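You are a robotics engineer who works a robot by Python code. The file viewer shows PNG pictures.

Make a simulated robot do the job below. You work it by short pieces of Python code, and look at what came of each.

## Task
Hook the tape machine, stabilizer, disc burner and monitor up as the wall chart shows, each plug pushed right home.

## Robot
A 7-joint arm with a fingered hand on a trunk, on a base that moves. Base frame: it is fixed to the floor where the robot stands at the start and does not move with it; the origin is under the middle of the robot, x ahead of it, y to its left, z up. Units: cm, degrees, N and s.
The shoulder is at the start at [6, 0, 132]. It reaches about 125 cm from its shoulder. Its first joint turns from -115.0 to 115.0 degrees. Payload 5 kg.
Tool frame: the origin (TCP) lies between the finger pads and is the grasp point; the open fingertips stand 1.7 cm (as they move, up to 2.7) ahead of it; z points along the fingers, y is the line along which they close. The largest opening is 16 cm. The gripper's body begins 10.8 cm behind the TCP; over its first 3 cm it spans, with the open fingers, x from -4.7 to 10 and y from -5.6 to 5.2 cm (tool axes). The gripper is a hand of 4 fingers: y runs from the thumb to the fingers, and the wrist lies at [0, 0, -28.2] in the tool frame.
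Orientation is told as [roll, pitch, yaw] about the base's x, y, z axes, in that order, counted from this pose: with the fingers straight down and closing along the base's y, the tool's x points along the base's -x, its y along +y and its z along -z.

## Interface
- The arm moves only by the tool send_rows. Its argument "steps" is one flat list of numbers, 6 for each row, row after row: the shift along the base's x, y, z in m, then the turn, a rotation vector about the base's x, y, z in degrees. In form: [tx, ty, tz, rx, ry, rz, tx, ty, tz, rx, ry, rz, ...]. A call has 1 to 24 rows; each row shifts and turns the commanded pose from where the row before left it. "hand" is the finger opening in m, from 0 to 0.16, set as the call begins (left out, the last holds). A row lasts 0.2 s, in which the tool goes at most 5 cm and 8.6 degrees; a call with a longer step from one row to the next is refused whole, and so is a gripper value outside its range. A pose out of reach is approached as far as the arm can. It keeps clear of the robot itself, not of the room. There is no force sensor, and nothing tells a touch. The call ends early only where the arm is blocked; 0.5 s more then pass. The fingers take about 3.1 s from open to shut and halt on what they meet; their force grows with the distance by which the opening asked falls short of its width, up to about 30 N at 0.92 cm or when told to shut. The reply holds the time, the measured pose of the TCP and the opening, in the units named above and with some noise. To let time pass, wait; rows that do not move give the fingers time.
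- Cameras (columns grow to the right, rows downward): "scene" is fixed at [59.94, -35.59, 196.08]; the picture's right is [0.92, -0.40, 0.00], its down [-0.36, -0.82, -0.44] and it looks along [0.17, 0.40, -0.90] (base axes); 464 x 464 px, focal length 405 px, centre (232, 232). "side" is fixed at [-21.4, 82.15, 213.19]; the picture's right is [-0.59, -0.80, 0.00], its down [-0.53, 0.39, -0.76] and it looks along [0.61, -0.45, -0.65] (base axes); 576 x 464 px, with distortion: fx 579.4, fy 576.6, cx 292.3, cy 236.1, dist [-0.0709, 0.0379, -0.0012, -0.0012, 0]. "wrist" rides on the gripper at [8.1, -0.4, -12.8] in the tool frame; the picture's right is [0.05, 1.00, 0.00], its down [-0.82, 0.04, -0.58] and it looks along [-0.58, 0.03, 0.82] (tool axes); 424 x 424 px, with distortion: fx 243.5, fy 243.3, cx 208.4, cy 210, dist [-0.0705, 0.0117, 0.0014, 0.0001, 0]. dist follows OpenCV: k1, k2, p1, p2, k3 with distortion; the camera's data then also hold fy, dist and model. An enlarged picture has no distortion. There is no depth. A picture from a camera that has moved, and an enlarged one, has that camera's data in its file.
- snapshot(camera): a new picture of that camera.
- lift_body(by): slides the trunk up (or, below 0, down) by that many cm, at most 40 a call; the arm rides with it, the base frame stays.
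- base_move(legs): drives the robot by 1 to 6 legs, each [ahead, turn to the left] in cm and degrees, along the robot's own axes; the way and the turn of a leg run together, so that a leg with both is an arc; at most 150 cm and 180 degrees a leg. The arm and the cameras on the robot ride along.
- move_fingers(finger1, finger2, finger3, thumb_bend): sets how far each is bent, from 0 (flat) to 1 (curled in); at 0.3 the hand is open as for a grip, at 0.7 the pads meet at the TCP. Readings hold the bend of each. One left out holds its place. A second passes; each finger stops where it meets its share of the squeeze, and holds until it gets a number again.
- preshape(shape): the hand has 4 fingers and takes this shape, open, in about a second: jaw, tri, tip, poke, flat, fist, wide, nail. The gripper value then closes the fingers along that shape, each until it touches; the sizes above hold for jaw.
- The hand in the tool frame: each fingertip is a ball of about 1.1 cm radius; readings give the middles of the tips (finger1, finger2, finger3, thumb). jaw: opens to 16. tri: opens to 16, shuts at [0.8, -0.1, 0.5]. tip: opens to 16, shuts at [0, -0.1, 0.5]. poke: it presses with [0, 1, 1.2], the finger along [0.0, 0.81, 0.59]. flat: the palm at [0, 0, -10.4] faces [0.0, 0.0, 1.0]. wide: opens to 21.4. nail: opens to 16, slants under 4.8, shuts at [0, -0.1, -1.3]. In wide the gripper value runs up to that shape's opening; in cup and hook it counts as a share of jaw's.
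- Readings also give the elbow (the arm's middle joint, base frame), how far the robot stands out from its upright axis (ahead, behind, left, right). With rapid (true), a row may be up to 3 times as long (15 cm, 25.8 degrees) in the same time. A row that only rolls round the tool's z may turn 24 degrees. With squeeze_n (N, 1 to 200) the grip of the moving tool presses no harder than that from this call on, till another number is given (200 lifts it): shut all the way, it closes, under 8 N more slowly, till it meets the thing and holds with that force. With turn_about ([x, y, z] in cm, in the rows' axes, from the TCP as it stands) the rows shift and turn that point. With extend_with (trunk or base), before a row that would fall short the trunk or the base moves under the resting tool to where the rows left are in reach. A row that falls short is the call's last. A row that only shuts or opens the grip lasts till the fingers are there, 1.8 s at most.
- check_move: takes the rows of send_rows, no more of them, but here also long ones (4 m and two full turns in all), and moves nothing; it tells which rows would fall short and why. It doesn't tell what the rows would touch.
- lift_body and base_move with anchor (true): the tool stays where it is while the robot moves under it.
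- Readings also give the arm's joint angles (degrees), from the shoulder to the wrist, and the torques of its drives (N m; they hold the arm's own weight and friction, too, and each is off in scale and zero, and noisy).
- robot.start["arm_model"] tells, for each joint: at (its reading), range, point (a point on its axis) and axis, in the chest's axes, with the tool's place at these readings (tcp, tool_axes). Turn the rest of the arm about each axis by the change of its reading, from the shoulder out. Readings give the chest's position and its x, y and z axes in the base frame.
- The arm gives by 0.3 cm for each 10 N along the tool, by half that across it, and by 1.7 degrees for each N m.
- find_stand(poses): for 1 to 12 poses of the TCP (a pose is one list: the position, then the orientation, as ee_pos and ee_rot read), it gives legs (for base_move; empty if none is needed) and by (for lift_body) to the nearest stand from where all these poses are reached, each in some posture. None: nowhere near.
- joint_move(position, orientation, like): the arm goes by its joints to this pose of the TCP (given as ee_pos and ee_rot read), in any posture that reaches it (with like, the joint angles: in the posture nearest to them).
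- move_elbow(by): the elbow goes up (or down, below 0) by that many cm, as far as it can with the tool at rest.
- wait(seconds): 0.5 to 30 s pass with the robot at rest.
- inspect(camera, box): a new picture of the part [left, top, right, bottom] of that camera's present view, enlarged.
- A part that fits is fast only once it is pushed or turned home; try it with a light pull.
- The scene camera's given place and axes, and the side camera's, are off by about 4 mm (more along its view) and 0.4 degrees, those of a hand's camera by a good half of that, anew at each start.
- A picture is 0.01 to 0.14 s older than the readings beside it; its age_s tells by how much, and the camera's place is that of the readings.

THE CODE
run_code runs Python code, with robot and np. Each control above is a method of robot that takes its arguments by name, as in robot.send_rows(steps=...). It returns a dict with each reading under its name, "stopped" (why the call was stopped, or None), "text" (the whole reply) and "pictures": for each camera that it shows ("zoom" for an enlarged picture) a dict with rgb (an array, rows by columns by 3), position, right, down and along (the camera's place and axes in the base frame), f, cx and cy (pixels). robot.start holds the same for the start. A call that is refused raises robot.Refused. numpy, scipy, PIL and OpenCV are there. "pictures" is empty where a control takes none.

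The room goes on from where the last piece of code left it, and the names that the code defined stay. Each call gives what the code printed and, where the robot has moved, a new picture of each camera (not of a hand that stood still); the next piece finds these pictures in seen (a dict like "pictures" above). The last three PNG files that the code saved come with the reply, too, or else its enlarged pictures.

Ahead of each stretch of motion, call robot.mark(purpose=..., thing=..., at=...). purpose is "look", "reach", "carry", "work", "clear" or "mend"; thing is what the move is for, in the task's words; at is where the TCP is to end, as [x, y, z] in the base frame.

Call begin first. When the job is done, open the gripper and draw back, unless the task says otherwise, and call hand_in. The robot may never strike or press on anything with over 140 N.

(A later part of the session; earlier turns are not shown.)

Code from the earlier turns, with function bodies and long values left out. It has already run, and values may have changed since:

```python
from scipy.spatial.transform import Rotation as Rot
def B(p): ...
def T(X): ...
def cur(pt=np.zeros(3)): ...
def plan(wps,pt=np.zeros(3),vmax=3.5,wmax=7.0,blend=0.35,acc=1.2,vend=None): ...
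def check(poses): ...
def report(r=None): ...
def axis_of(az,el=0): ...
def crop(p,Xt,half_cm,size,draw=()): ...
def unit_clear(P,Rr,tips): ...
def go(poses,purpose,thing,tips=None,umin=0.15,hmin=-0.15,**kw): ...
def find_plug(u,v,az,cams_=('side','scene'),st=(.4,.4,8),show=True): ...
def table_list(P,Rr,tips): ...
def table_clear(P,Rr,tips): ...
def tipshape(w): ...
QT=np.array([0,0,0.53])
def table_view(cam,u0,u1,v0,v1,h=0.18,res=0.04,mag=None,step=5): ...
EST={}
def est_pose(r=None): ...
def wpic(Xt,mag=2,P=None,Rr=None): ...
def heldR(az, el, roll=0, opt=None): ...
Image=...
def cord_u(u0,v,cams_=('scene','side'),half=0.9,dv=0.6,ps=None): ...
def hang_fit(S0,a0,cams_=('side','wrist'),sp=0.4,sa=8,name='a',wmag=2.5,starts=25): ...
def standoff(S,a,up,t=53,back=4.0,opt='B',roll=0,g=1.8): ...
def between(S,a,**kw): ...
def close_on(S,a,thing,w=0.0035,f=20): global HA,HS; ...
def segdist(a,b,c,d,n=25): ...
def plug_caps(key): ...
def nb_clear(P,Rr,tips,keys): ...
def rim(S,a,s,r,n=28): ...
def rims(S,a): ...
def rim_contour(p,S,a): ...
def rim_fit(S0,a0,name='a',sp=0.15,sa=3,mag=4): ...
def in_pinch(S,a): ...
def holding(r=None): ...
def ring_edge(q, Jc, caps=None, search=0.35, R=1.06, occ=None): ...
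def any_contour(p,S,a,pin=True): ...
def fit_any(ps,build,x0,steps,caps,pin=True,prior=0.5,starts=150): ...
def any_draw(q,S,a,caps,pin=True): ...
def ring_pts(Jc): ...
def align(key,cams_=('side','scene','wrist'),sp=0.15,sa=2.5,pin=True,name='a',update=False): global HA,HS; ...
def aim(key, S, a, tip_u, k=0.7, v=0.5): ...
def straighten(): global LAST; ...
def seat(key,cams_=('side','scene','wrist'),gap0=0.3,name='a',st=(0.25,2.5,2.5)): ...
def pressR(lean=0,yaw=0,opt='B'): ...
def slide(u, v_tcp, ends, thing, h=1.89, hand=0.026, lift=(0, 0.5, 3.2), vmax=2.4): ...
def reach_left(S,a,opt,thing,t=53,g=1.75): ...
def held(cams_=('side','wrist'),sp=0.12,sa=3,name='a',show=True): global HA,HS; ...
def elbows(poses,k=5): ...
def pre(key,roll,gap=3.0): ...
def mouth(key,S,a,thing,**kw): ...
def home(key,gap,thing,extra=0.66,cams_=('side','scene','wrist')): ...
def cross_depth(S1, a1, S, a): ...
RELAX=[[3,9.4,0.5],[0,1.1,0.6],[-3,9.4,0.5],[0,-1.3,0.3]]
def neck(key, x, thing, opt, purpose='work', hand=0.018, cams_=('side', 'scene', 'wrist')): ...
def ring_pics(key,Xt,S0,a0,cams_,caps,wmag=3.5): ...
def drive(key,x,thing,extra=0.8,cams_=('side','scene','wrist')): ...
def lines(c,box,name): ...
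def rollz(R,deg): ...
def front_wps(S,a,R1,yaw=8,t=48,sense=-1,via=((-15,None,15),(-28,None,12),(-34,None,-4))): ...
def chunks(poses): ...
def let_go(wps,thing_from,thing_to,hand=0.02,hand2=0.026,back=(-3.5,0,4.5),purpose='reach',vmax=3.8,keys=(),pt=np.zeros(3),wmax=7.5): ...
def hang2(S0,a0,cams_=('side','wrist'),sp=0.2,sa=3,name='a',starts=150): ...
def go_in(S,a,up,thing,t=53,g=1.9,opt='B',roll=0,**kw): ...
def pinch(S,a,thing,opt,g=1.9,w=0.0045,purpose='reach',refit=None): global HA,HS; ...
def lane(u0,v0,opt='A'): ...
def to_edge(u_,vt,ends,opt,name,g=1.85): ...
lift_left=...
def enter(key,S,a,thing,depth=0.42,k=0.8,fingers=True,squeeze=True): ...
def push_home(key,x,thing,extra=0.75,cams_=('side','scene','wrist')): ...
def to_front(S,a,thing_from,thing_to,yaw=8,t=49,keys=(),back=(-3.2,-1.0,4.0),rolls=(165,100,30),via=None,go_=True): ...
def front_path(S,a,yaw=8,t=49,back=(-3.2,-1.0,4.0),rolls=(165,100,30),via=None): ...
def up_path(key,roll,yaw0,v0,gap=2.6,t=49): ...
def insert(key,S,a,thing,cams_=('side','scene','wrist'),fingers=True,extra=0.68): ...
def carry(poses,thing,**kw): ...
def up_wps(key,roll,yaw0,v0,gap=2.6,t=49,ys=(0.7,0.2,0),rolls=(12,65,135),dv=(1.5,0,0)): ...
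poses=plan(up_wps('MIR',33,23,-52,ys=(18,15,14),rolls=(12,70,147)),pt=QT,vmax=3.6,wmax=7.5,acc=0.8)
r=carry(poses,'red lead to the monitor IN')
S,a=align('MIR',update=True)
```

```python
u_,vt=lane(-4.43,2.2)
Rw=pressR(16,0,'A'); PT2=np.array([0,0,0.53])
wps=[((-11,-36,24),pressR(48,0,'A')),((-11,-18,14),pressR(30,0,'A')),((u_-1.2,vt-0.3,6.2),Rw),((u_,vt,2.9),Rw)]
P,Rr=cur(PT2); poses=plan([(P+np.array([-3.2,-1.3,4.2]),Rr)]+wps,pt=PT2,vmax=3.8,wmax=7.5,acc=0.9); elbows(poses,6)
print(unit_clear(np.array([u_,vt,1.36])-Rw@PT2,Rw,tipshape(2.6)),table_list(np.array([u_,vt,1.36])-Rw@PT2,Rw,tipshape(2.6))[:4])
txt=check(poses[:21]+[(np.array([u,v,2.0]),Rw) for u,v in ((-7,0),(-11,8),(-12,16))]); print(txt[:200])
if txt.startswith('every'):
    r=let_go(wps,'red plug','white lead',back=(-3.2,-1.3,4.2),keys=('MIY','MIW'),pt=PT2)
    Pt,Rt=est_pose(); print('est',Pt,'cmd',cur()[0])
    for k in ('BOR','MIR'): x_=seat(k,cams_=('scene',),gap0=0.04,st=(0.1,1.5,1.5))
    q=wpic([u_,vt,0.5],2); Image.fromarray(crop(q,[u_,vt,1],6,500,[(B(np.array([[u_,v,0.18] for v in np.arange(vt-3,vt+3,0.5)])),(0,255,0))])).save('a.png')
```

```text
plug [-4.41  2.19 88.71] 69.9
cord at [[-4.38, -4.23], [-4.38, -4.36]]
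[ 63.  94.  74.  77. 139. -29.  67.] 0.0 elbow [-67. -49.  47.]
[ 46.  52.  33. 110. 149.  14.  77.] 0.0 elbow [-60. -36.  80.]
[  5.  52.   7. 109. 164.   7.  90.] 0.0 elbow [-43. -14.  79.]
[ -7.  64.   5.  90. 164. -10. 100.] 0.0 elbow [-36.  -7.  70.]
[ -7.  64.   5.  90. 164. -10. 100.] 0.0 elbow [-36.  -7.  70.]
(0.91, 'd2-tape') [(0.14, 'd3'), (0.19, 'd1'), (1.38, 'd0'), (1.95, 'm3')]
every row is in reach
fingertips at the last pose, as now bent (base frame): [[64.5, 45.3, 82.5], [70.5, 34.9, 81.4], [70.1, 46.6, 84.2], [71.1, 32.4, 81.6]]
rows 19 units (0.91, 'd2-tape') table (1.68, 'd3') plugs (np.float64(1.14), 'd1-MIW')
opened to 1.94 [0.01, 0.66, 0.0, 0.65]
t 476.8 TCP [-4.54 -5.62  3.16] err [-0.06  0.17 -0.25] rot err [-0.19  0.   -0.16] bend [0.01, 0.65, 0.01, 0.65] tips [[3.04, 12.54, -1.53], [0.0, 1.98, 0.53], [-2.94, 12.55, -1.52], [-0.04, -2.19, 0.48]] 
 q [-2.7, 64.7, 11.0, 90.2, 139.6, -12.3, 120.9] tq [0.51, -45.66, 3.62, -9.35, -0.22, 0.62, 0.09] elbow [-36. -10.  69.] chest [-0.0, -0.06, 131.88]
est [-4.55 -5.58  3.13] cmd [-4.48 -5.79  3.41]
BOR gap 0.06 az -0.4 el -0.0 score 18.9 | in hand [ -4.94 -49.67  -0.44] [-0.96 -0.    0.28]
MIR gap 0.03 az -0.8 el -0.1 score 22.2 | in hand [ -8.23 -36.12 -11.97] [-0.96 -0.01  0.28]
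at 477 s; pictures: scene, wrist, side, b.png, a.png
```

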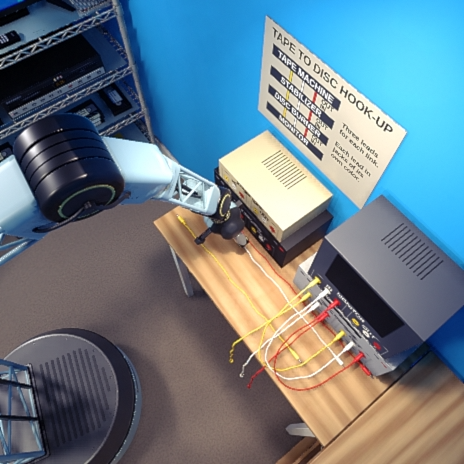

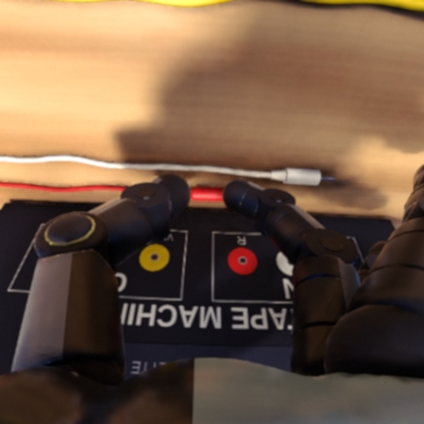

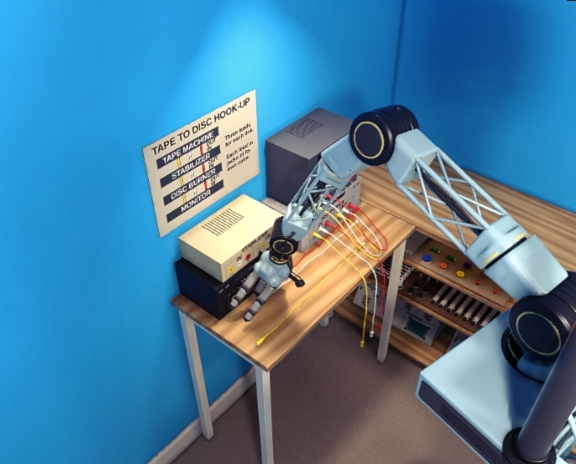

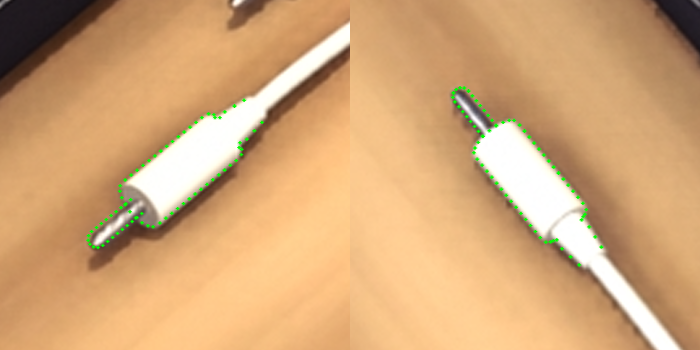

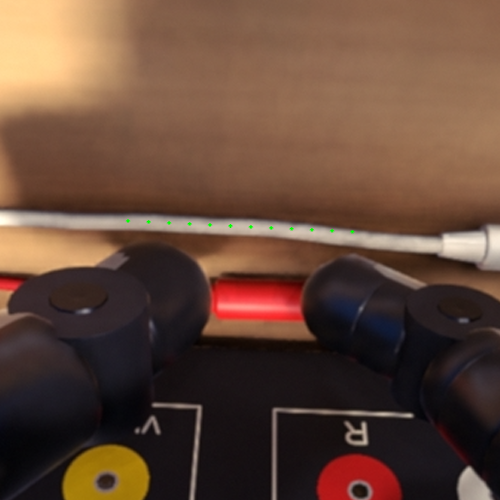

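```python
r=slide(u_-0.146,vt,[(-10.8,7),(-11.6,15.8)],'white lead',h=1.87)
W1=hang_fit([-11.5,19.15,-7.7],axis_of(92,-69),sp=0.7,sa=6,starts=100,name='c')
S,a,_=find_plug(-2.2,-4.28,90); vth=S[1]-3.34-7.2; us=cord_u(-2.0,vth,half=0.8); print(vth,us,[cord_u(-2.0,vth+d,half=0.8) for d in (-1,1,5)])
def tiltR(lean,yaw,tilt): return Rot.from_euler('z',yaw,degrees=True).as_matrix()@Rot.from_euler('x',tilt,degrees=True).as_matrix()@pressR(lean,0,'A')
PT3=np.array([0,-2.56,0.42]); tp=tipshape(2.6)
for lean,yaw,tilt in [(25,12,12),(25,8,10),(22,15,10)]:
    Rr=tiltR(lean,yaw,tilt); P=np.array([np.mean(us),vth,1.47])-Rr@PT3
    print(lean,yaw,tilt,unit_clear(P,Rr,tp),table_list(P,Rr,tp)[:4],[(P+Rr@np.array(t)).round(1).tolist() for t in tp])
```

```text
rows 23 least clearance (0.86, 'd2-tape') (0.31, 'd3')
t 482.0 TCP [-11.58  16.3    5.15] err [ 0.02 -0.   -0.12] rot err [-0.29  0.   -0.09] bend [0.01, 0.63, 0.01, 0.63] tips [[3.04, 12.54, -1.53], [0.06, 2.35, 0.71], [-2.94, 12.55, -1.52], [0.08, -2.47, 0.42]] 
 q [-29.8, 59.6, -0.2, 99.2, 143.5, -7.3, 141.6] tq [0.99, -43.6, 0.25, -8.98, -0.02, 0.4, -0.04] elbow [-39.  11.  73.] chest [0.02, 0.02, 132.05]
plug: shoulder [-11.7  19.1  -7.7] az,el [ 90.8 -66.2] score 55.9
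plug [-2.17 -4.28 90.63] 32.9
-14.818289521936403 [-1.88, -1.88] [[-1.72, -1.73], [-2.0, -1.98], [-1.96, -1.98]]
25 12 12 (0.56, 'd3-tape') [(0.14, 'd3'), (1.24, 'd1'), (1.45, 'm3'), (3.28, 'm1')] [[-8.4, -1.3, 5.0], [-2.8, -10.0, 2.3], [-2.9, -0.7, 7.5], [-1.9, -14.8, 1.4]]
25 8 10 (0.56, 'd3-tape') [(0.14, 'd3'), (1.07, 'd1'), (1.52, 'm3'), (3.06, 'm1')] [[-7.4, -0.8, 4.5], [-2.5, -9.9, 2.2], [-2.0, -0.5, 7.0], [-1.9, -14.9, 1.4]]
22 15 10 (0.56, 'd3-tape') [(0.14, 'd3'), (1.07, 'd1'), (1.56, 'm3'), (3.1, 'm1')] [[-9.0, -1.6, 4.7], [-3.1, -10.1, 2.2], [-3.6, -0.5, 6.9], [-1.9, -14.8, 1.4]]
at 482 s; pictures: scene, wrist, side, c.png, b.png
```

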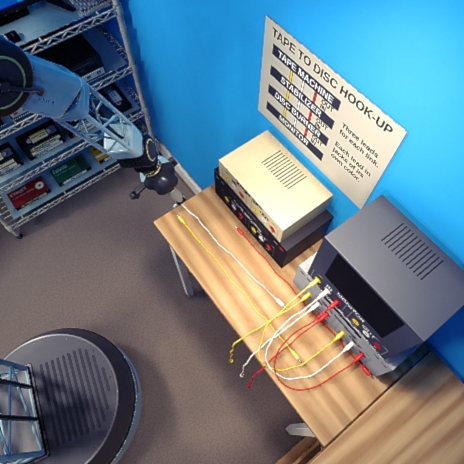

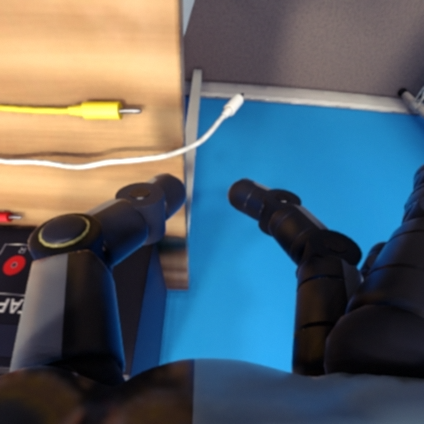

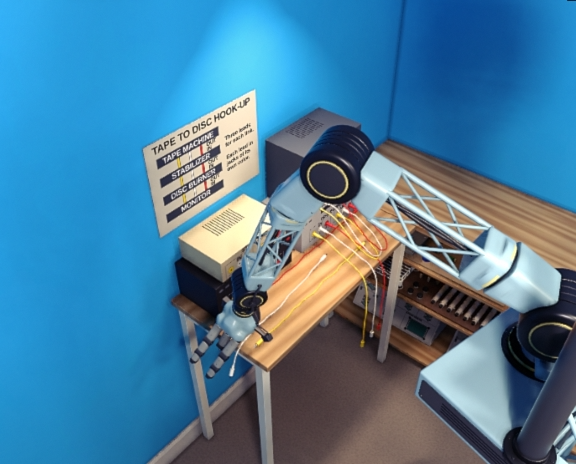

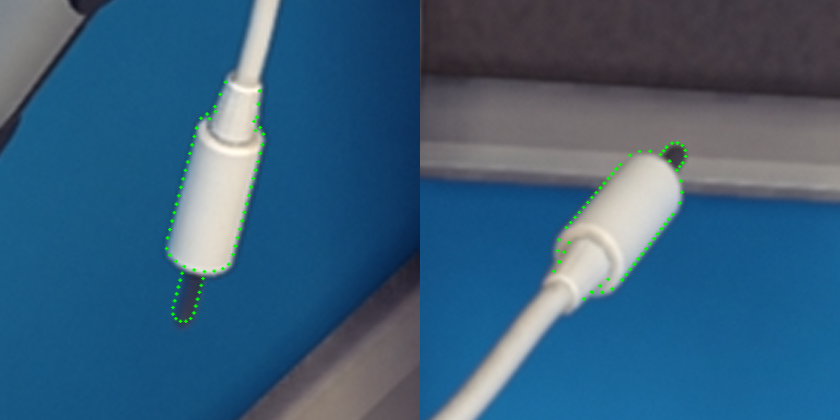

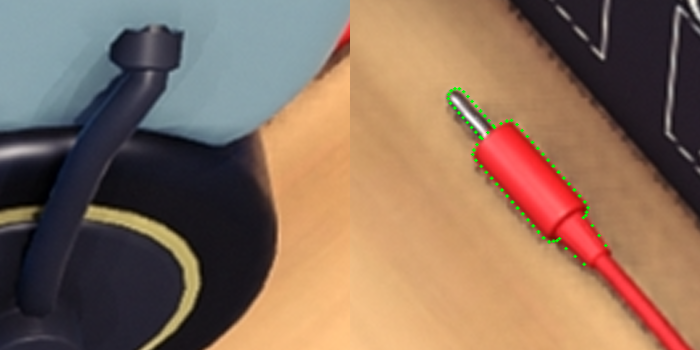

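```python
Rr_=tiltR(25,12,9); ur=-1.9
poses=plan([((-8.5,0,7.5),tiltR(22,6,5)),((ur-1.3,vth+0.5,5.0),Rr_),((ur,vth,2.9),Rr_)],pt=PT3,vmax=3.6,wmax=7,acc=0.8); elbows(poses,5)
txt=check(poses+[(np.array([u,v,1.5])-Rr_@PT3,Rr_) for u,v in ((-3,-5),(-4.5,5),(-4.5,13.2))]); print(txt[:200])
if txt.startswith('every'):
    r=go(poses,'reach','red lead'); report(r); Pt,Rt=est_pose(); print('thumb',Pt+Rt@np.array(r['fingertips'][3]),'cmd',cur(PT3)[0])
    q=wpic([ur,vth+2,0.5],2); q['rgb']=(255*(np.asarray(q['rgb'])/255.)**0.7).astype(np.uint8)
    Image.fromarray(crop(q,[ur,vth+2,1],6,600,[(B(np.array([[ur,v,0.18] for v in np.arange(vth-1,vth+1.1,0.5)])),(0,255,0))])).save('a.png')
```

```text
[-29.  59.   0. 100. 143.  -7. 141.] 0.0 elbow [-39.  10.  74.]
[ -8.  57.   8. 103. 132.   2. 130.] 0.0 elbow [-39.  -5.  76.]
[ 25.  71.  36.  91. 123. -13. 105.] 0.0 elbow [-44. -30.  65.]
[ 25.  74.  37.  88. 123. -14. 103.] 0.0 elbow [-43. -30.  62.]
every row is in reach
fingertips at the last pose, as now bent (base frame): [[69.0, 44.7, 84.1], [76.6, 37.4, 81.9], [74.1, 46.7, 86.7], [78.6, 32.9, 81.4]]
rows 13 least clearance (0.62, 'd3-tape') (1.61, 'd3')
t 485.1 TCP [ -2.79 -12.35   3.28] err [-0.2   0.09 -0.4 ] rot err [-0.28 -0.07 -0.06] bend [0.01, 0.63, 0.01, 0.63] tips [[3.04, 12.54, -1.53], [0.06, 2.35, 0.71], [-2.94, 12.55, -1.52], [0.08, -2.47, 0.42]] 
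 q [24.1, 73.4, 35.3, 88.0, 124.3, -13.2, 102.9] tq [-0.33, -45.63, 11.37, -6.33, -0.04, 1.03, 0.02] elbow [-43. -29.  63.] chest [0.02, -0.01, 132.07]
thumb [ -2.22 -14.72   2.59] cmd [ -1.9  -14.82   2.9 ]
at 485 s; pictures: scene, wrist, side, a.png
```

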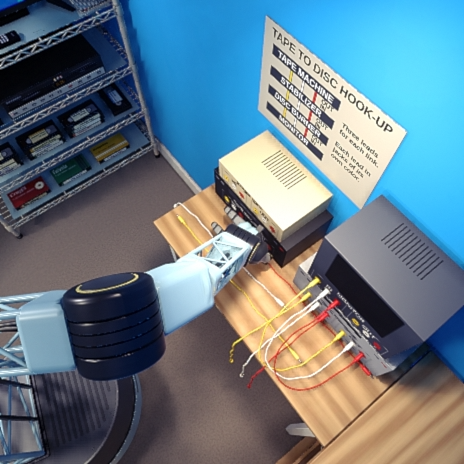

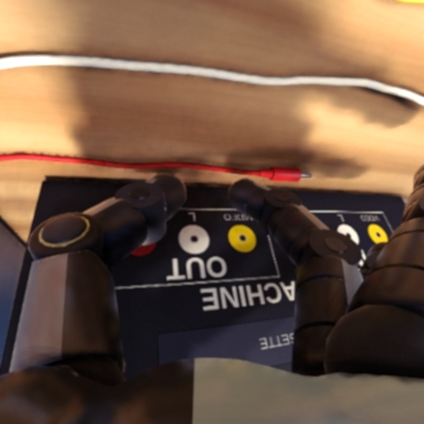

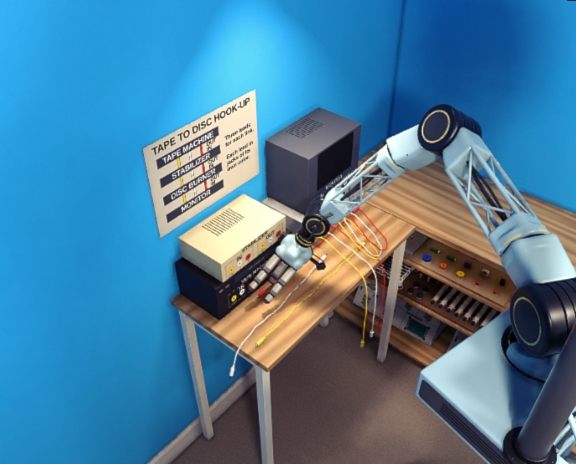

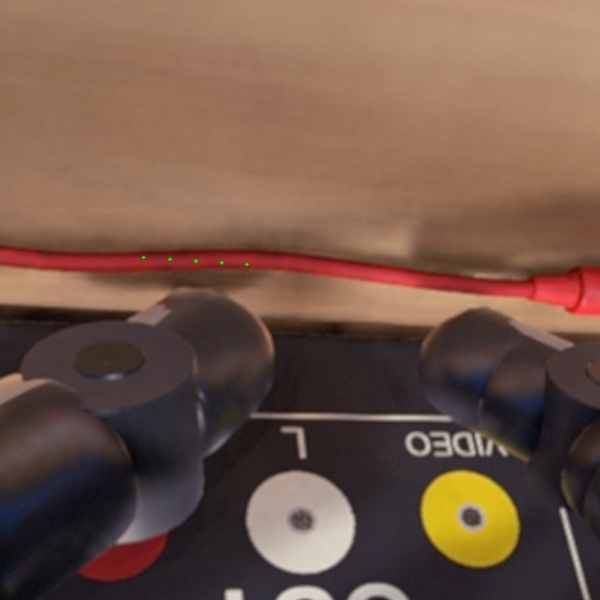

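```python
o=Rr_@PT3
r=slide(ur-o[0],vth-o[1],[(-4.6-o[0],2-o[1]),(-4.8-o[0],13.2-o[1])],'red lead',h=1.47-o[2],hand=0.026,lift=(-0.8,0.5,3.2))
R1=hang_fit([-4.6,19.15,-7.7],axis_of(90,-69),sp=0.9,sa=7,starts=150,name='c')
im=table_view('scene',-30,2,-66,20,res=0.08); Image.fromarray(im).save('a.png') if not isinstance(im,Image.Image) else im.save('a.png')
```

```text
rows 25 least clearance (0.39, 'd3-tape') (0.39, 'd3')
t 491.5 TCP [-6.07 16.11  5.4 ] err [ 0.21  0.03 -0.26] rot err [-0.37 -0.08 -0.11] bend [0.01, 0.63, 0.01, 0.63] tips [[3.04, 12.54, -1.53], [0.06, 2.35, 0.71], [-2.94, 12.55, -1.52], [-0.08, -2.62, 0.39]] 
 q [-16.9, 61.9, 8.9, 97.2, 139.8, 4.1, 126.3] tq [1.14, -43.83, 3.61, -8.81, -0.12, 0.92, -0.01] elbow [-37.   2.  72.] chest [0.04, 0.02, 132.07]
plug: shoulder [-5.06 19.15 -7.63] az,el [ 95.3 -68.3] score 55.1
at 491 s; pictures: scene, wrist, side, c.png, a.png
```

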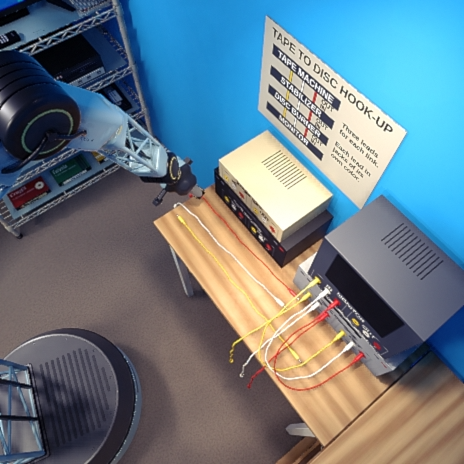

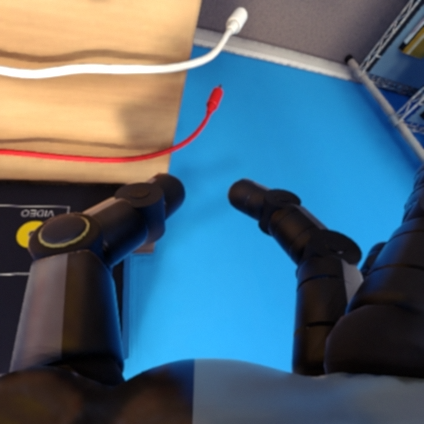

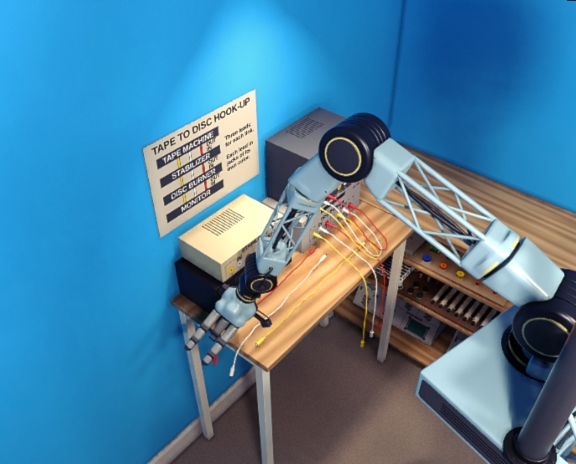

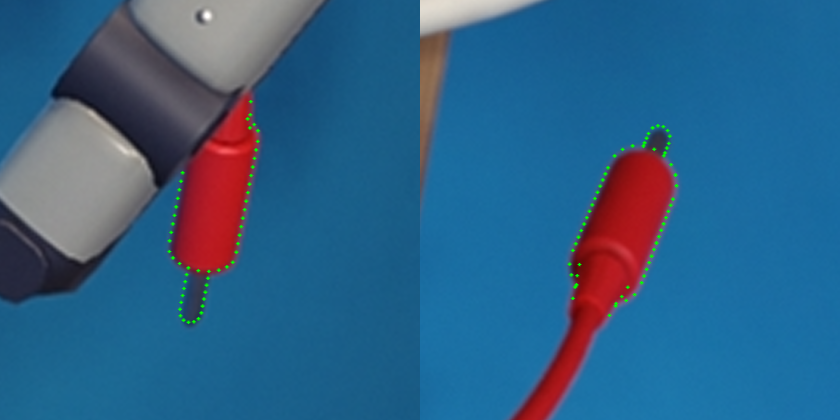

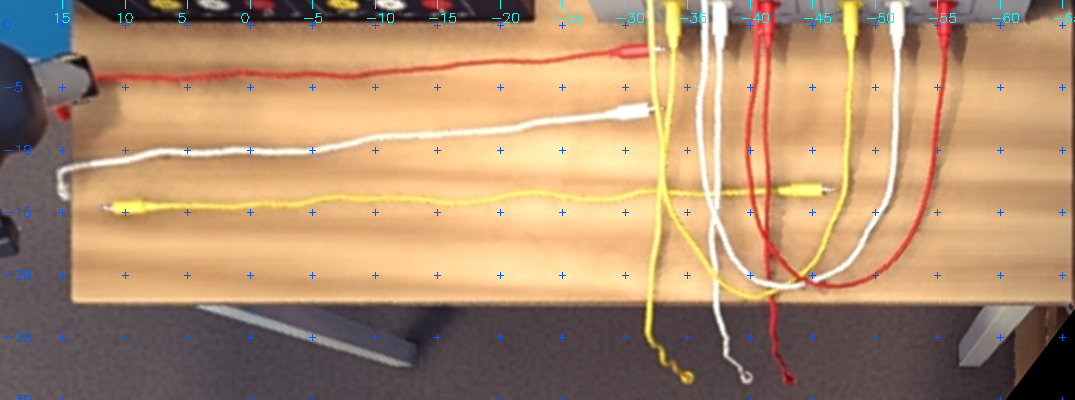

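```python
u_,vt=lane(-14.47,10.5)
poses=plan([((-11,8,7),pressR(8,3,'A')),((u_,vt+0.3,4.6),pressR(0,0,'A')),((u_,vt,3.4),pressR(0,0,'A'))],vmax=3.4,wmax=7,acc=0.8); elbows(poses,5)
txt=check(poses+[(np.array([u,v,1.9]),pressR(0,0,'A')) for u,v in ((-18,9),(-19.5,15.8))]); print(txt[:200])
if txt.startswith('every'):
    r=go(poses,'reach','yellow lead'); report(r); Pt,Rt=est_pose(); print('est',Pt,'cmd',cur()[0])
    q=wpic([u_,vt,0.5],2); Image.fromarray(crop(q,[u_,vt,1],6,500,[(B(np.array([[u_,v,0.18] for v in np.arange(vt-3,vt+3,0.5)])),(0,255,0))])).save('a.png')
```

```text
plug [-14.67  10.52  90.99] 67.1
cord at [[-14.45, -14.46], [-14.43, -14.49]]
[-16.  61.  10.  98. 139.   2. 126.] 0.0 elbow [-37.   1.  72.]
[ -7.  61.  16.  96. 145. -25. 122.] 0.0 elbow [-37.  -6.  72.]
[ -5.  63.  17.  95. 146. -27. 120.] 0.0 elbow [-37.  -7.  71.]
every row is in reach
fingertips at the last pose, as now bent (base frame): [[57.6, 43.3, 83.2], [62.9, 34.2, 81.1], [63.4, 44.7, 83.2], [64.1, 29.3, 81.4]]
rows 9 least clearance (4.94, 'd3-tape') (1.59, 'd1')
t 493.7 TCP [-14.38   2.41   3.3 ] err [ 0.07 -0.13 -0.1 ] rot err [-0.4   0.   -0.11] bend [0.01, 0.63, 0.01, 0.63] tips [[3.04, 12.54, -1.53], [0.06, 2.35, 0.71], [-2.94, 12.55, -1.52], [-0.08, -2.62, 0.39]] 
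 q [-3.5, 63.7, 18.7, 94.5, 141.8, -28.5, 123.0] tq [0.22, -43.57, 5.66, -7.55, 0.0, 0.18, 0.02] elbow [-37.  -9.  71.] chest [0.03, 0.0, 132.02]
est [-14.36   2.45   3.26] cmd [-14.46   2.54   3.4 ]
at 494 s; pictures: scene, wrist, side, b.png, a.png
```

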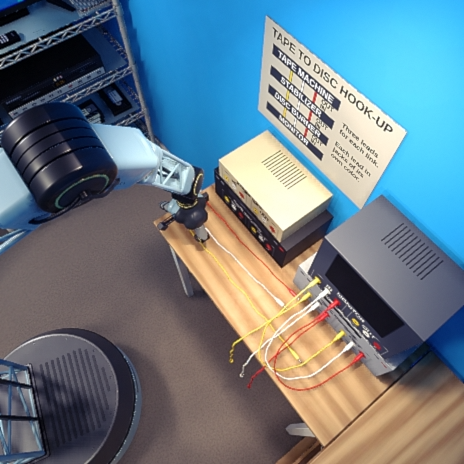

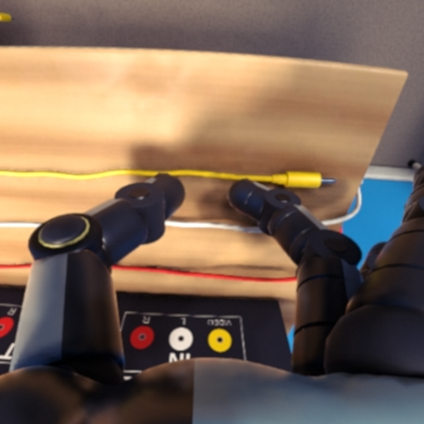

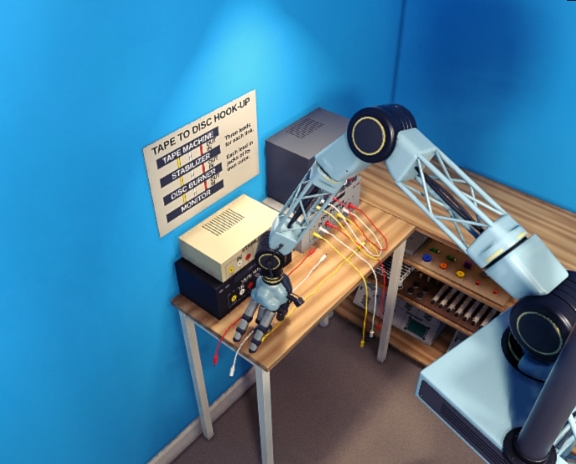

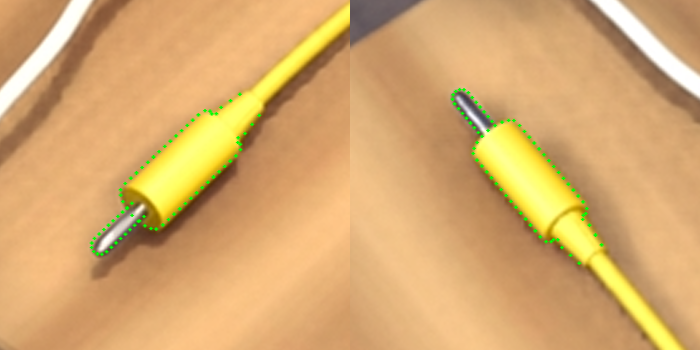

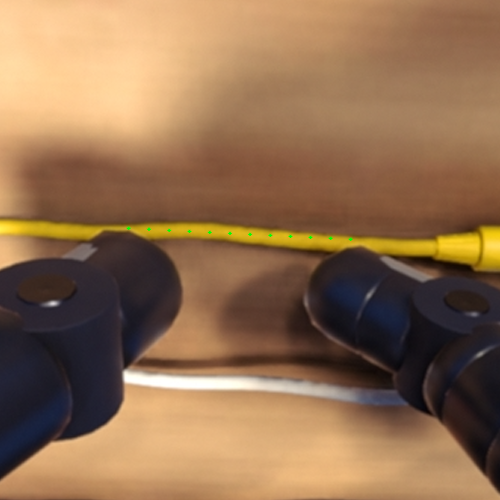

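```python
S,a=to_edge(u_,vt,[(-18.3,10.5),(-18.9,15.8)],'A','yellow',g=1.9)
P,Rr=cur(); print(table_list(EST['P'],Rr,RELAX)[:2])
```

```text
rows 19 least clearance (8.1, 'box-stab') (0.21, 'd1')
t 497.9 TCP [-18.87  16.23   4.94] err [ 0.03 -0.07 -0.28] rot err [-0.4   0.   -0.01] bend [0.01, 0.63, 0.01, 0.63] tips [[3.04, 12.54, -1.53], [-0.01, 2.3, 0.7], [-2.94, 12.55, -1.52], [-0.08, -2.62, 0.39]] 
 q [-15.0, 60.6, 19.1, 99.0, 140.4, -27.4, 137.2] tq [0.84, -41.98, 6.28, -7.82, 0.08, -0.06, -0.07] elbow [-37.   1.  73.] chest [-0.01, 0.06, 131.84]
plug: shoulder [-19.49  18.95  -8.04] az,el [ 99.9 -70.3] score 67.0
rows 17 least clearance (13.25, 'p3-tape') (2.67, 'd3')
t 502.8 TCP [-19.29  18.5   -5.81] err [ 0.09  0.03 -0.22] rot err [-0.13 -0.18  0.14] bend [0.01, 0.63, 0.01, 0.63] tips [[3.04, 12.54, -1.53], [-0.01, 2.3, 0.7], [-2.94, 12.55, -1.52], [-0.08, -2.62, 0.39]] 
 q [-18.3, 78.5, 28.1, 83.4, 116.2, -50.7, 67.2] tq [0.69, -45.99, 8.3, -5.79, -0.18, -0.62, -0.05] elbow [-34.   4.  58.] chest [0.02, -0.0, 132.04]
rims: shoulder [-19.58  19.08  -7.99] az,el [104.5 -68.8] score 29.1
crossed [-19.57  19.05  -7.89] [0.01, 0.01]
g 1.76  across -0.06  along the pinch 0.07  tilt 51.8
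[(2.9, 'p0'), (3.0, 'm0')]
at 503 s; pictures: scene, wrist, side, b.png, a.png
```

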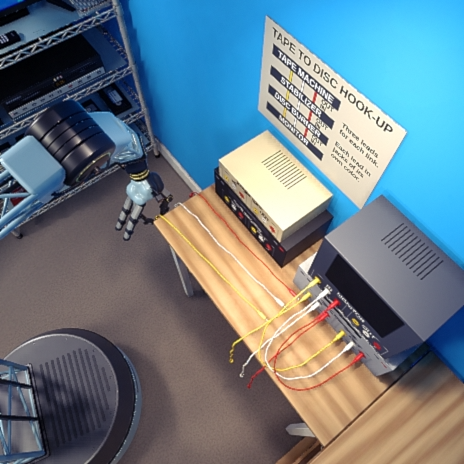

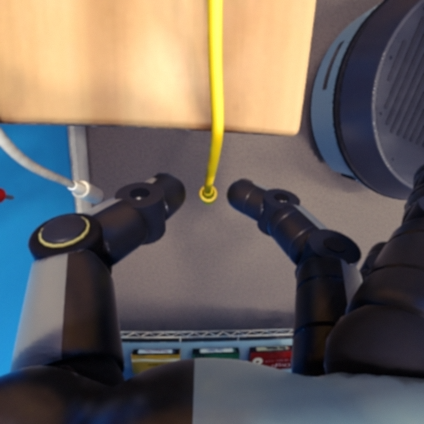

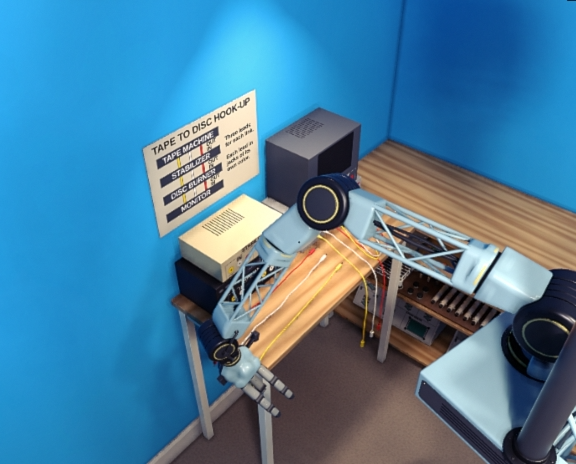

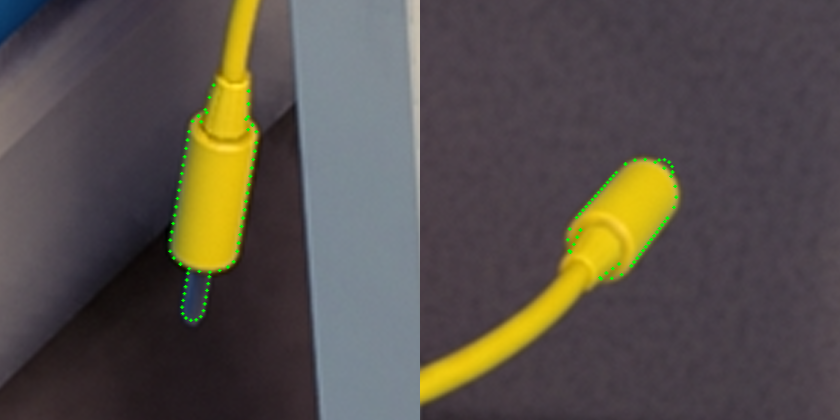

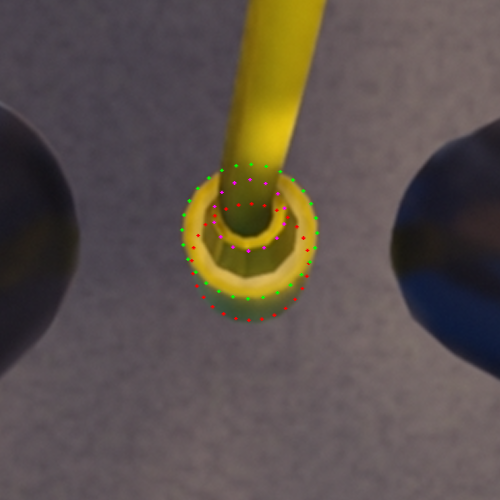

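```python
r=pinch(S,a,'yellow plug','A',g=1.93)
S,a=lift_left(-19.3,'yellow lead to the tape machine OUT')
Pf,Rf=pre('TOY',28,2.6)
wps=[((-18.5,20,33),heldR(66,-8)),((-14,0,54),heldR(25,0)),((-22,-9,55),heldR(0,0)),((-21,-9.5,24),heldR(0,0,12)),(Pf+[-3.2,0,2.4],Rf),(Pf,Rf)]
poses=plan(wps,pt=QT,vmax=3.8,wmax=7,acc=0.8); elbows(poses,6); print(check(poses[1::2]+[poses[-1],(poses[-1][0]+[3.4,0,0],poses[-1][1])])[:200])
```

```text
rows 1 least clearance (14.7, 'p3-tape') (3.37, 'm3')
shifted [-0.16 -0.06  0.18]
rims: shoulder [-19.6   18.97  -7.91] az,el [106.6 -68.5] score 29.7
g 1.90  across -0.05  along the pinch -0.16  tilt 51.7
rows 4 least clearance (14.7, 'p3-tape') (3.37, 'm3')
closed: tips 2.89 apart, width 0.86 [0.2, 0.69, 0.16, 0.68]
rows 12 least clearance (15.2, 'p3-tape') (3.43, 'm3')
width 0.86 tips 2.80
t 508.0 TCP [-19.3   21.89  14.27] err [ 0.05  0.13 -0.21] rot err [-0.08 -0.32 -0.34] bend [0.26, 0.69, 0.17, 0.68] tips [[2.97, 9.47, 0.43], [0.02, 1.3, 0.64], [-2.96, 10.63, 0.02], [0.05, -1.5, 0.31]] 
 q [14.4, 66.1, 51.1, 108.3, 121.7, -22.6, 57.3] tq [1.16, -37.27, 14.19, -4.87, 0.21, 0.83, -0.03] elbow [-40. -21.  70.] chest [0.0, -0.01, 132.04]
held: shoulder [-1.27 -0.14  1.89] axis [-0.65 -0.07  0.76] score 30.8 | world [-18.95  23.81  13.29] [ 79. -23.] g 1.87  across -0.09  along the pinch -0.01  tilt 49.7
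[ 15.  66.  52. 109. 122. -23.  57.] 0.0 elbow [-40. -21.  70.]
[ 31.  56.  66. 118. 130. -16.  63.] 0.0 elbow [-50. -29.  78.]
[ 52.  35.  75. 124. 143.  -7.  78.] 0.0 elbow [-67. -27.  92.]
[ 67.   8.  73. 137. 164.   8.  90.] 0.0 elbow [-77.  -9. 101.]
[ 25.  35.  25. 139. 163.  37.  83.] 0.0 elbow [-57. -20.  91.]
[ 28.  67.  28. 115. 148.  36.  90.] 0.0 elbow [-46. -32.  68.]
[ 28.  75.  30. 103. 143.  31.  94.] 0.0 elbow [-45. -33.  61.]
every row is in reach
fingertips at the last pose, as now bent (base frame): [[82.5, 20.6, 86.5], [87.0, 13.2, 85.3], [86.0, 20.8, 91.4], [87.6, 10.6, 84.3]]
at 508 s; pictures: scene, wrist, side, b.png, a.png
```

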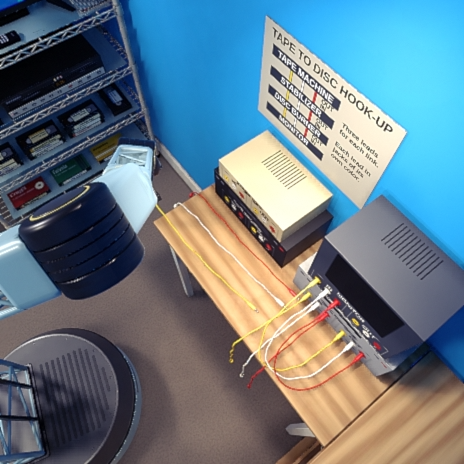

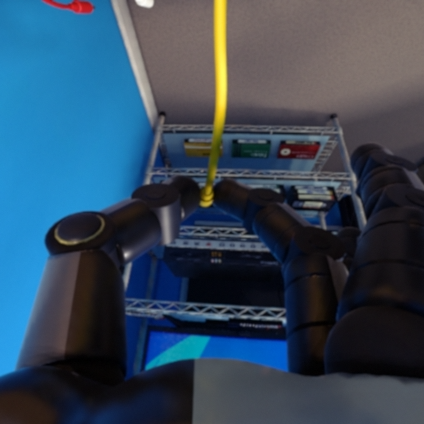

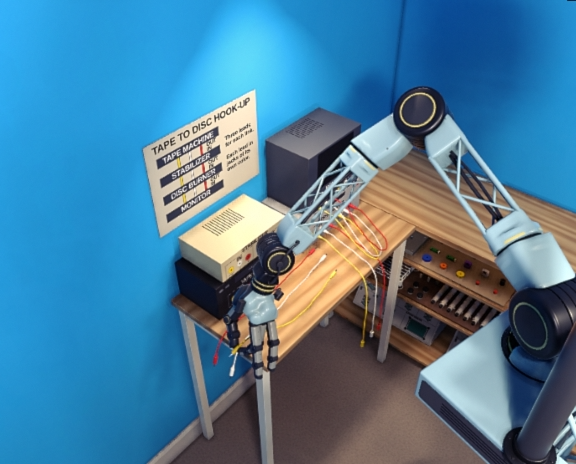

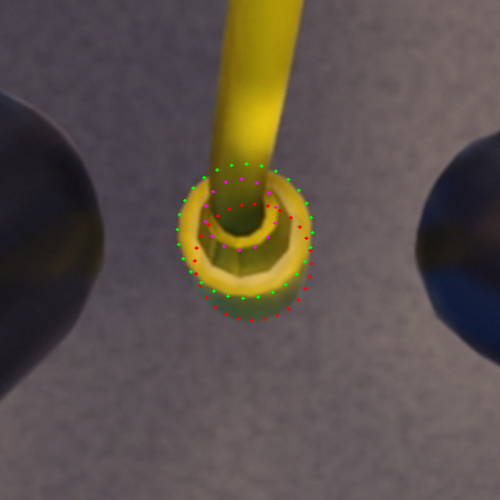

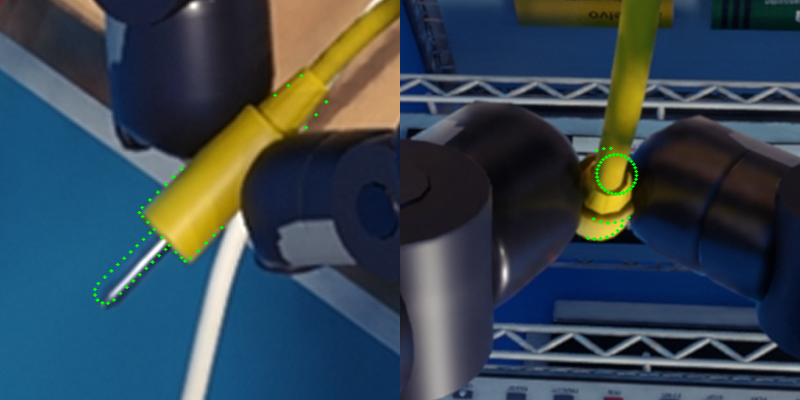

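```python
HS=np.array([-1.25,-0.12,1.89]); HA=np.array([-0.635,-0.055,0.77]); HA/=np.linalg.norm(HA)
Pf,Rf=pre('TOY',28,2.6)
wps=[((-18.5,20,32),heldR(62,-22)),((-15,0,52),heldR(22,-25)),((-24,-9,53),heldR(0,-25)),((-22,-9.5,24),heldR(0,-8,12)),(Pf+[-3.2,0,2.4],Rf),(Pf,Rf)]
poses=plan(wps,pt=QT,vmax=3.8,wmax=7,acc=0.8); elbows(poses,4); txt=check(poses[1::2]+[poses[-1],(poses[-1][0]+[3.4,0,0],poses[-1][1])]); print(txt[:200])
```

```text
[ 15.  66.  52. 109. 123. -23.  57.] 0.0 elbow [-40. -21.  70.]
[ 19.  55.  56. 113. 128. -23.  66.] 0.0 elbow [-45. -21.  79.]
[ 29.  41.  63. 116. 139. -26.  76.] 0.0 elbow [-55. -22.  88.]
[ 40.  30.  68. 113. 149. -33.  83.] 0.0 elbow [-64. -20.  94.]
[ 59.  14.  73. 120. 162. -31.  91.] 0.0 elbow [-75. -13. 100.]
[ 35.  18.  40. 133. 153.  -1. 102.] 0.0 elbow [-68. -14.  98.]
[ 21.  38.  21. 135. 160.  29.  91.] 0.0 elbow [-54. -20.  89.]
[ 24.  60.  24. 120. 150.  37.  94.] 0.0 elbow [-46. -28.  73.]
[ 25.  73.  27. 105. 143.  35.  98.] 0.0 elbow [-44. -31.  63.]
[ 25.  74.  27. 104. 142.  34.  98.] 0.0 elbow [-43. -31.  62.]
every row is in reach
fingertips at the last pose, as now bent (base frame): [[82.7, 20.7, 86.6], [87.0, 13.3, 85.3], [86.2, 20.7, 91.5], [87.6, 10.7, 84.3]]
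at 508 s; pictures: scene, wrist, side
```

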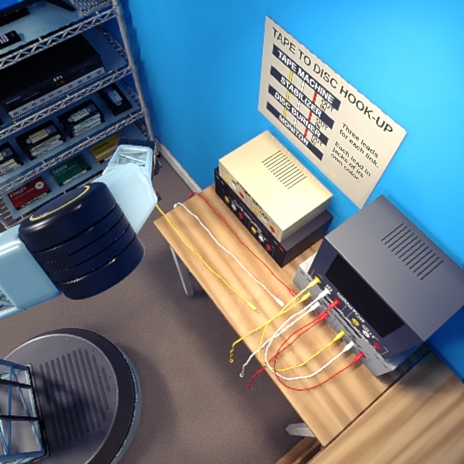

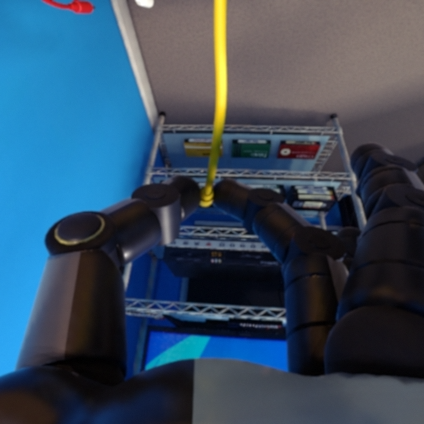

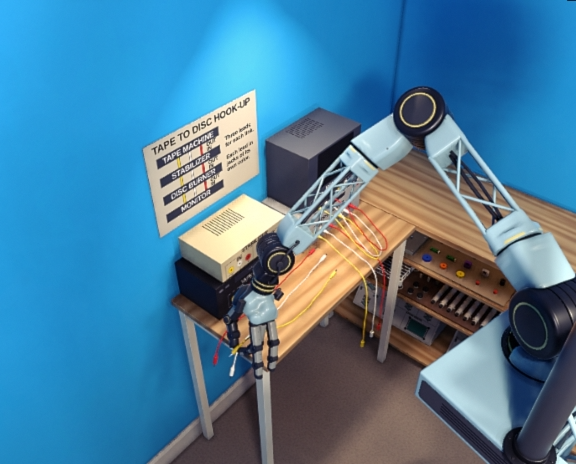

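```python
import inspect as _ins
print(len(poses))
report()
```

```text
34
t 508.0 TCP [-19.3   21.89  14.27] err [ 0.05  0.13 -0.21] rot err [-0.08 -0.32 -0.34] bend [0.26, 0.69, 0.17, 0.68] tips [[2.97, 9.47, 0.43], [0.02, 1.3, 0.64], [-2.96, 10.63, 0.02], [0.05, -1.5, 0.31]] 
 q [14.4, 66.1, 51.1, 108.3, 121.7, -22.6, 57.3] tq [1.16, -37.27, 14.19, -4.87, 0.21, 0.83, -0.03] elbow [-40. -21.  70.] chest [0.0, -0.01, 132.04]
at 508 s; pictures: none, as the robot has not moved
```

```python
elbows(poses,4)
check(poses[1::2]+[poses[-1]])
print(T(cur()[0]) if False else '')
S_,a_=held(cams_=('side','wrist'))
```

```text
[ 15.  66.  52. 109. 123. -23.  57.] 0.0 elbow [-40. -21.  70.]
[ 19.  55.  56. 113. 128. -23.  66.] 0.0 elbow [-45. -21.  79.]
[ 29.  41.  63. 116. 139. -26.  76.] 0.0 elbow [-55. -22.  88.]
[ 40.  30.  68. 113. 149. -33.  83.] 0.0 elbow [-64. -20.  94.]
[ 59.  14.  73. 120. 162. -31.  91.] 0.0 elbow [-75. -13. 100.]
[ 35.  18.  40. 133. 153.  -1. 102.] 0.0 elbow [-68. -14.  98.]
[ 21.  38.  21. 135. 160.  29.  91.] 0.0 elbow [-54. -20.  89.]
[ 24.  60.  24. 120. 150.  37.  94.] 0.0 elbow [-46. -28.  73.]
[ 25.  73.  27. 105. 143.  35.  98.] 0.0 elbow [-44. -31.  63.]
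[ 25.  74.  27. 104. 142.  34.  98.] 0.0 elbow [-43. -31.  62.]

held: shoulder [-1.28 -0.12  1.87] axis [-0.65 -0.07  0.76] score 32.2 | world [-18.96  23.81  13.31] [ 79. -23.] g 1.85  across -0.11  along the pinch -0.00  tilt 49.7
at 508 s; pictures: scene, wrist, side, a.png
```

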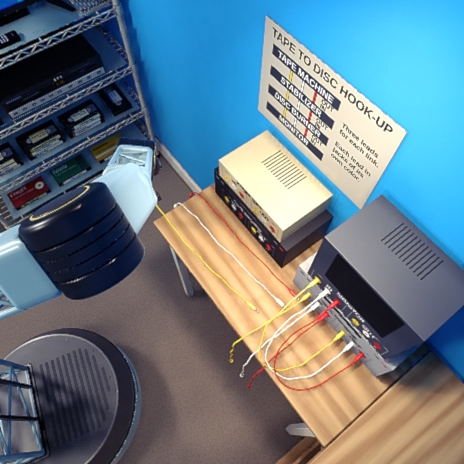

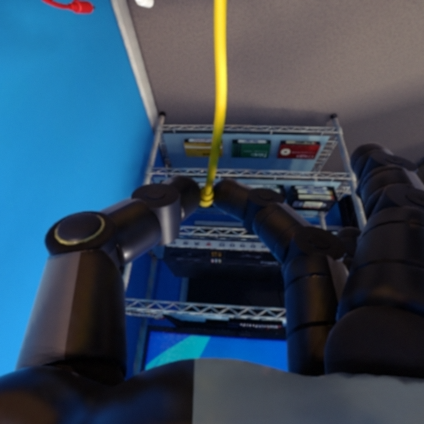

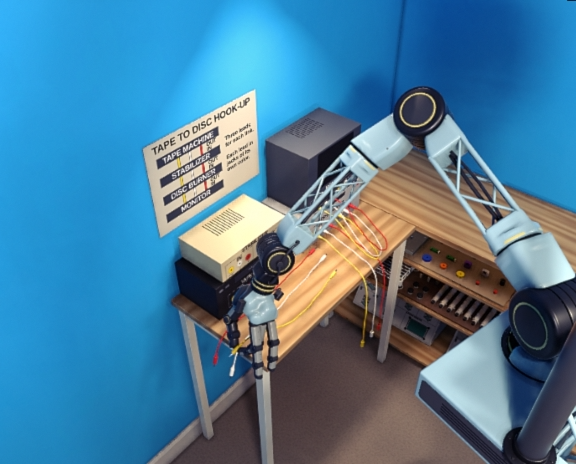

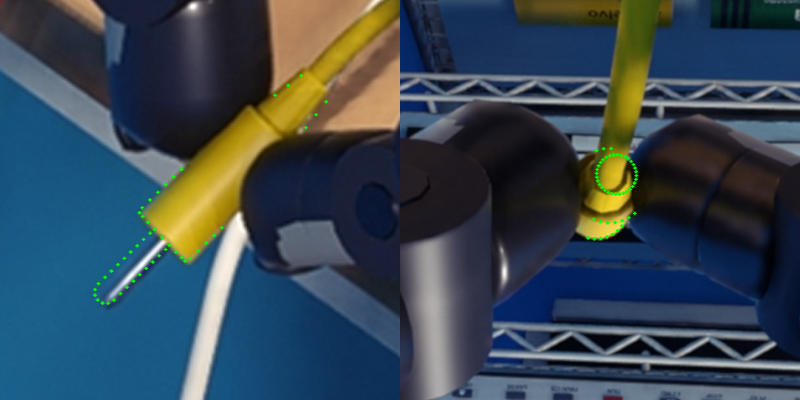

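```python
Pf,Rf=pre('TOY',28,2.6)
wps=[((-18.5,20,32),heldR(62,-22)),((-15,0,52),heldR(22,-25)),((-24,-9,53),heldR(0,-25)),((-22,-9.5,24),heldR(0,-8,12)),(Pf+[-3.2,0,2.4],Rf),(Pf,Rf)]
poses=plan(wps,pt=QT,vmax=3.8,wmax=7,acc=0.8)
r=check(poses[1::2]+[poses[-1]])
print(r)
print(Pf, len(poses))
```

```text
every row is in reach
fingertips at the last pose, as now bent (base frame): [[79.2, 19.8, 86.4], [83.7, 12.4, 85.2], [82.8, 20.0, 91.4], [84.3, 9.8, 84.3]]
[-4.45 -9.12  4.9 ] 34
at 508 s; pictures: scene, wrist, side
```

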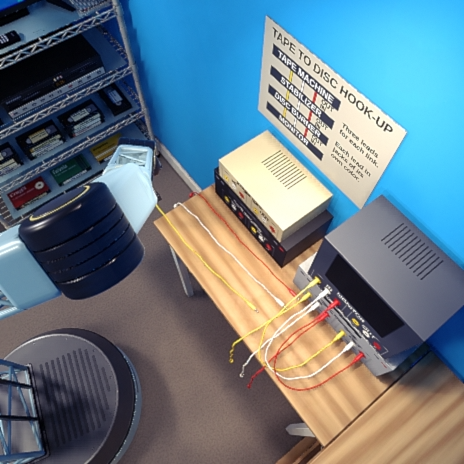

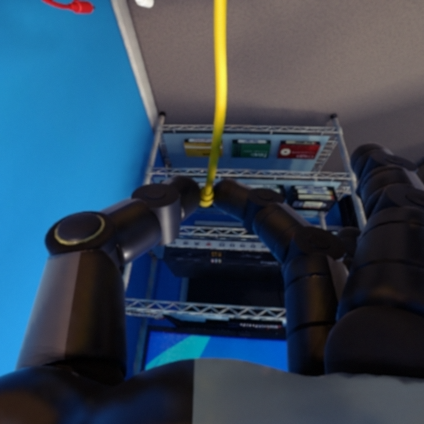

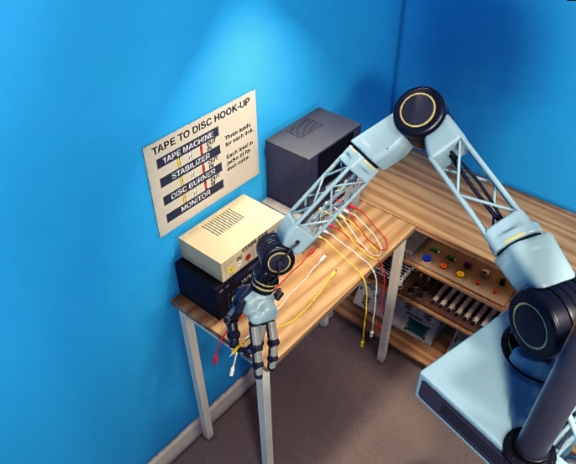

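```python
thing='yellow lead, tape machine OUT'
carry(poses,thing)
S,a=align('TOY',update=True)
```

```text
rows 34 least clearance (2.5, 'd2-tape') (3.12, 'd3')
width 0.88 tips 2.80
width 0.88 tips 2.80
wrist ring off [ 0.   -0.07 -0.09] share 0.40 score 0.59
shoulder - jack [-2.51  0.16 -0.24] (expected [-2.68  0.08 -0.32] ) tip - jack [-1.14  0.2  -0.21] az,el [1.5 0.9] score 34.5 | in hand [-1.43 -0.02  1.97] [-0.65 -0.03  0.76]
at 519 s; pictures: scene, wrist, side, a.png
```

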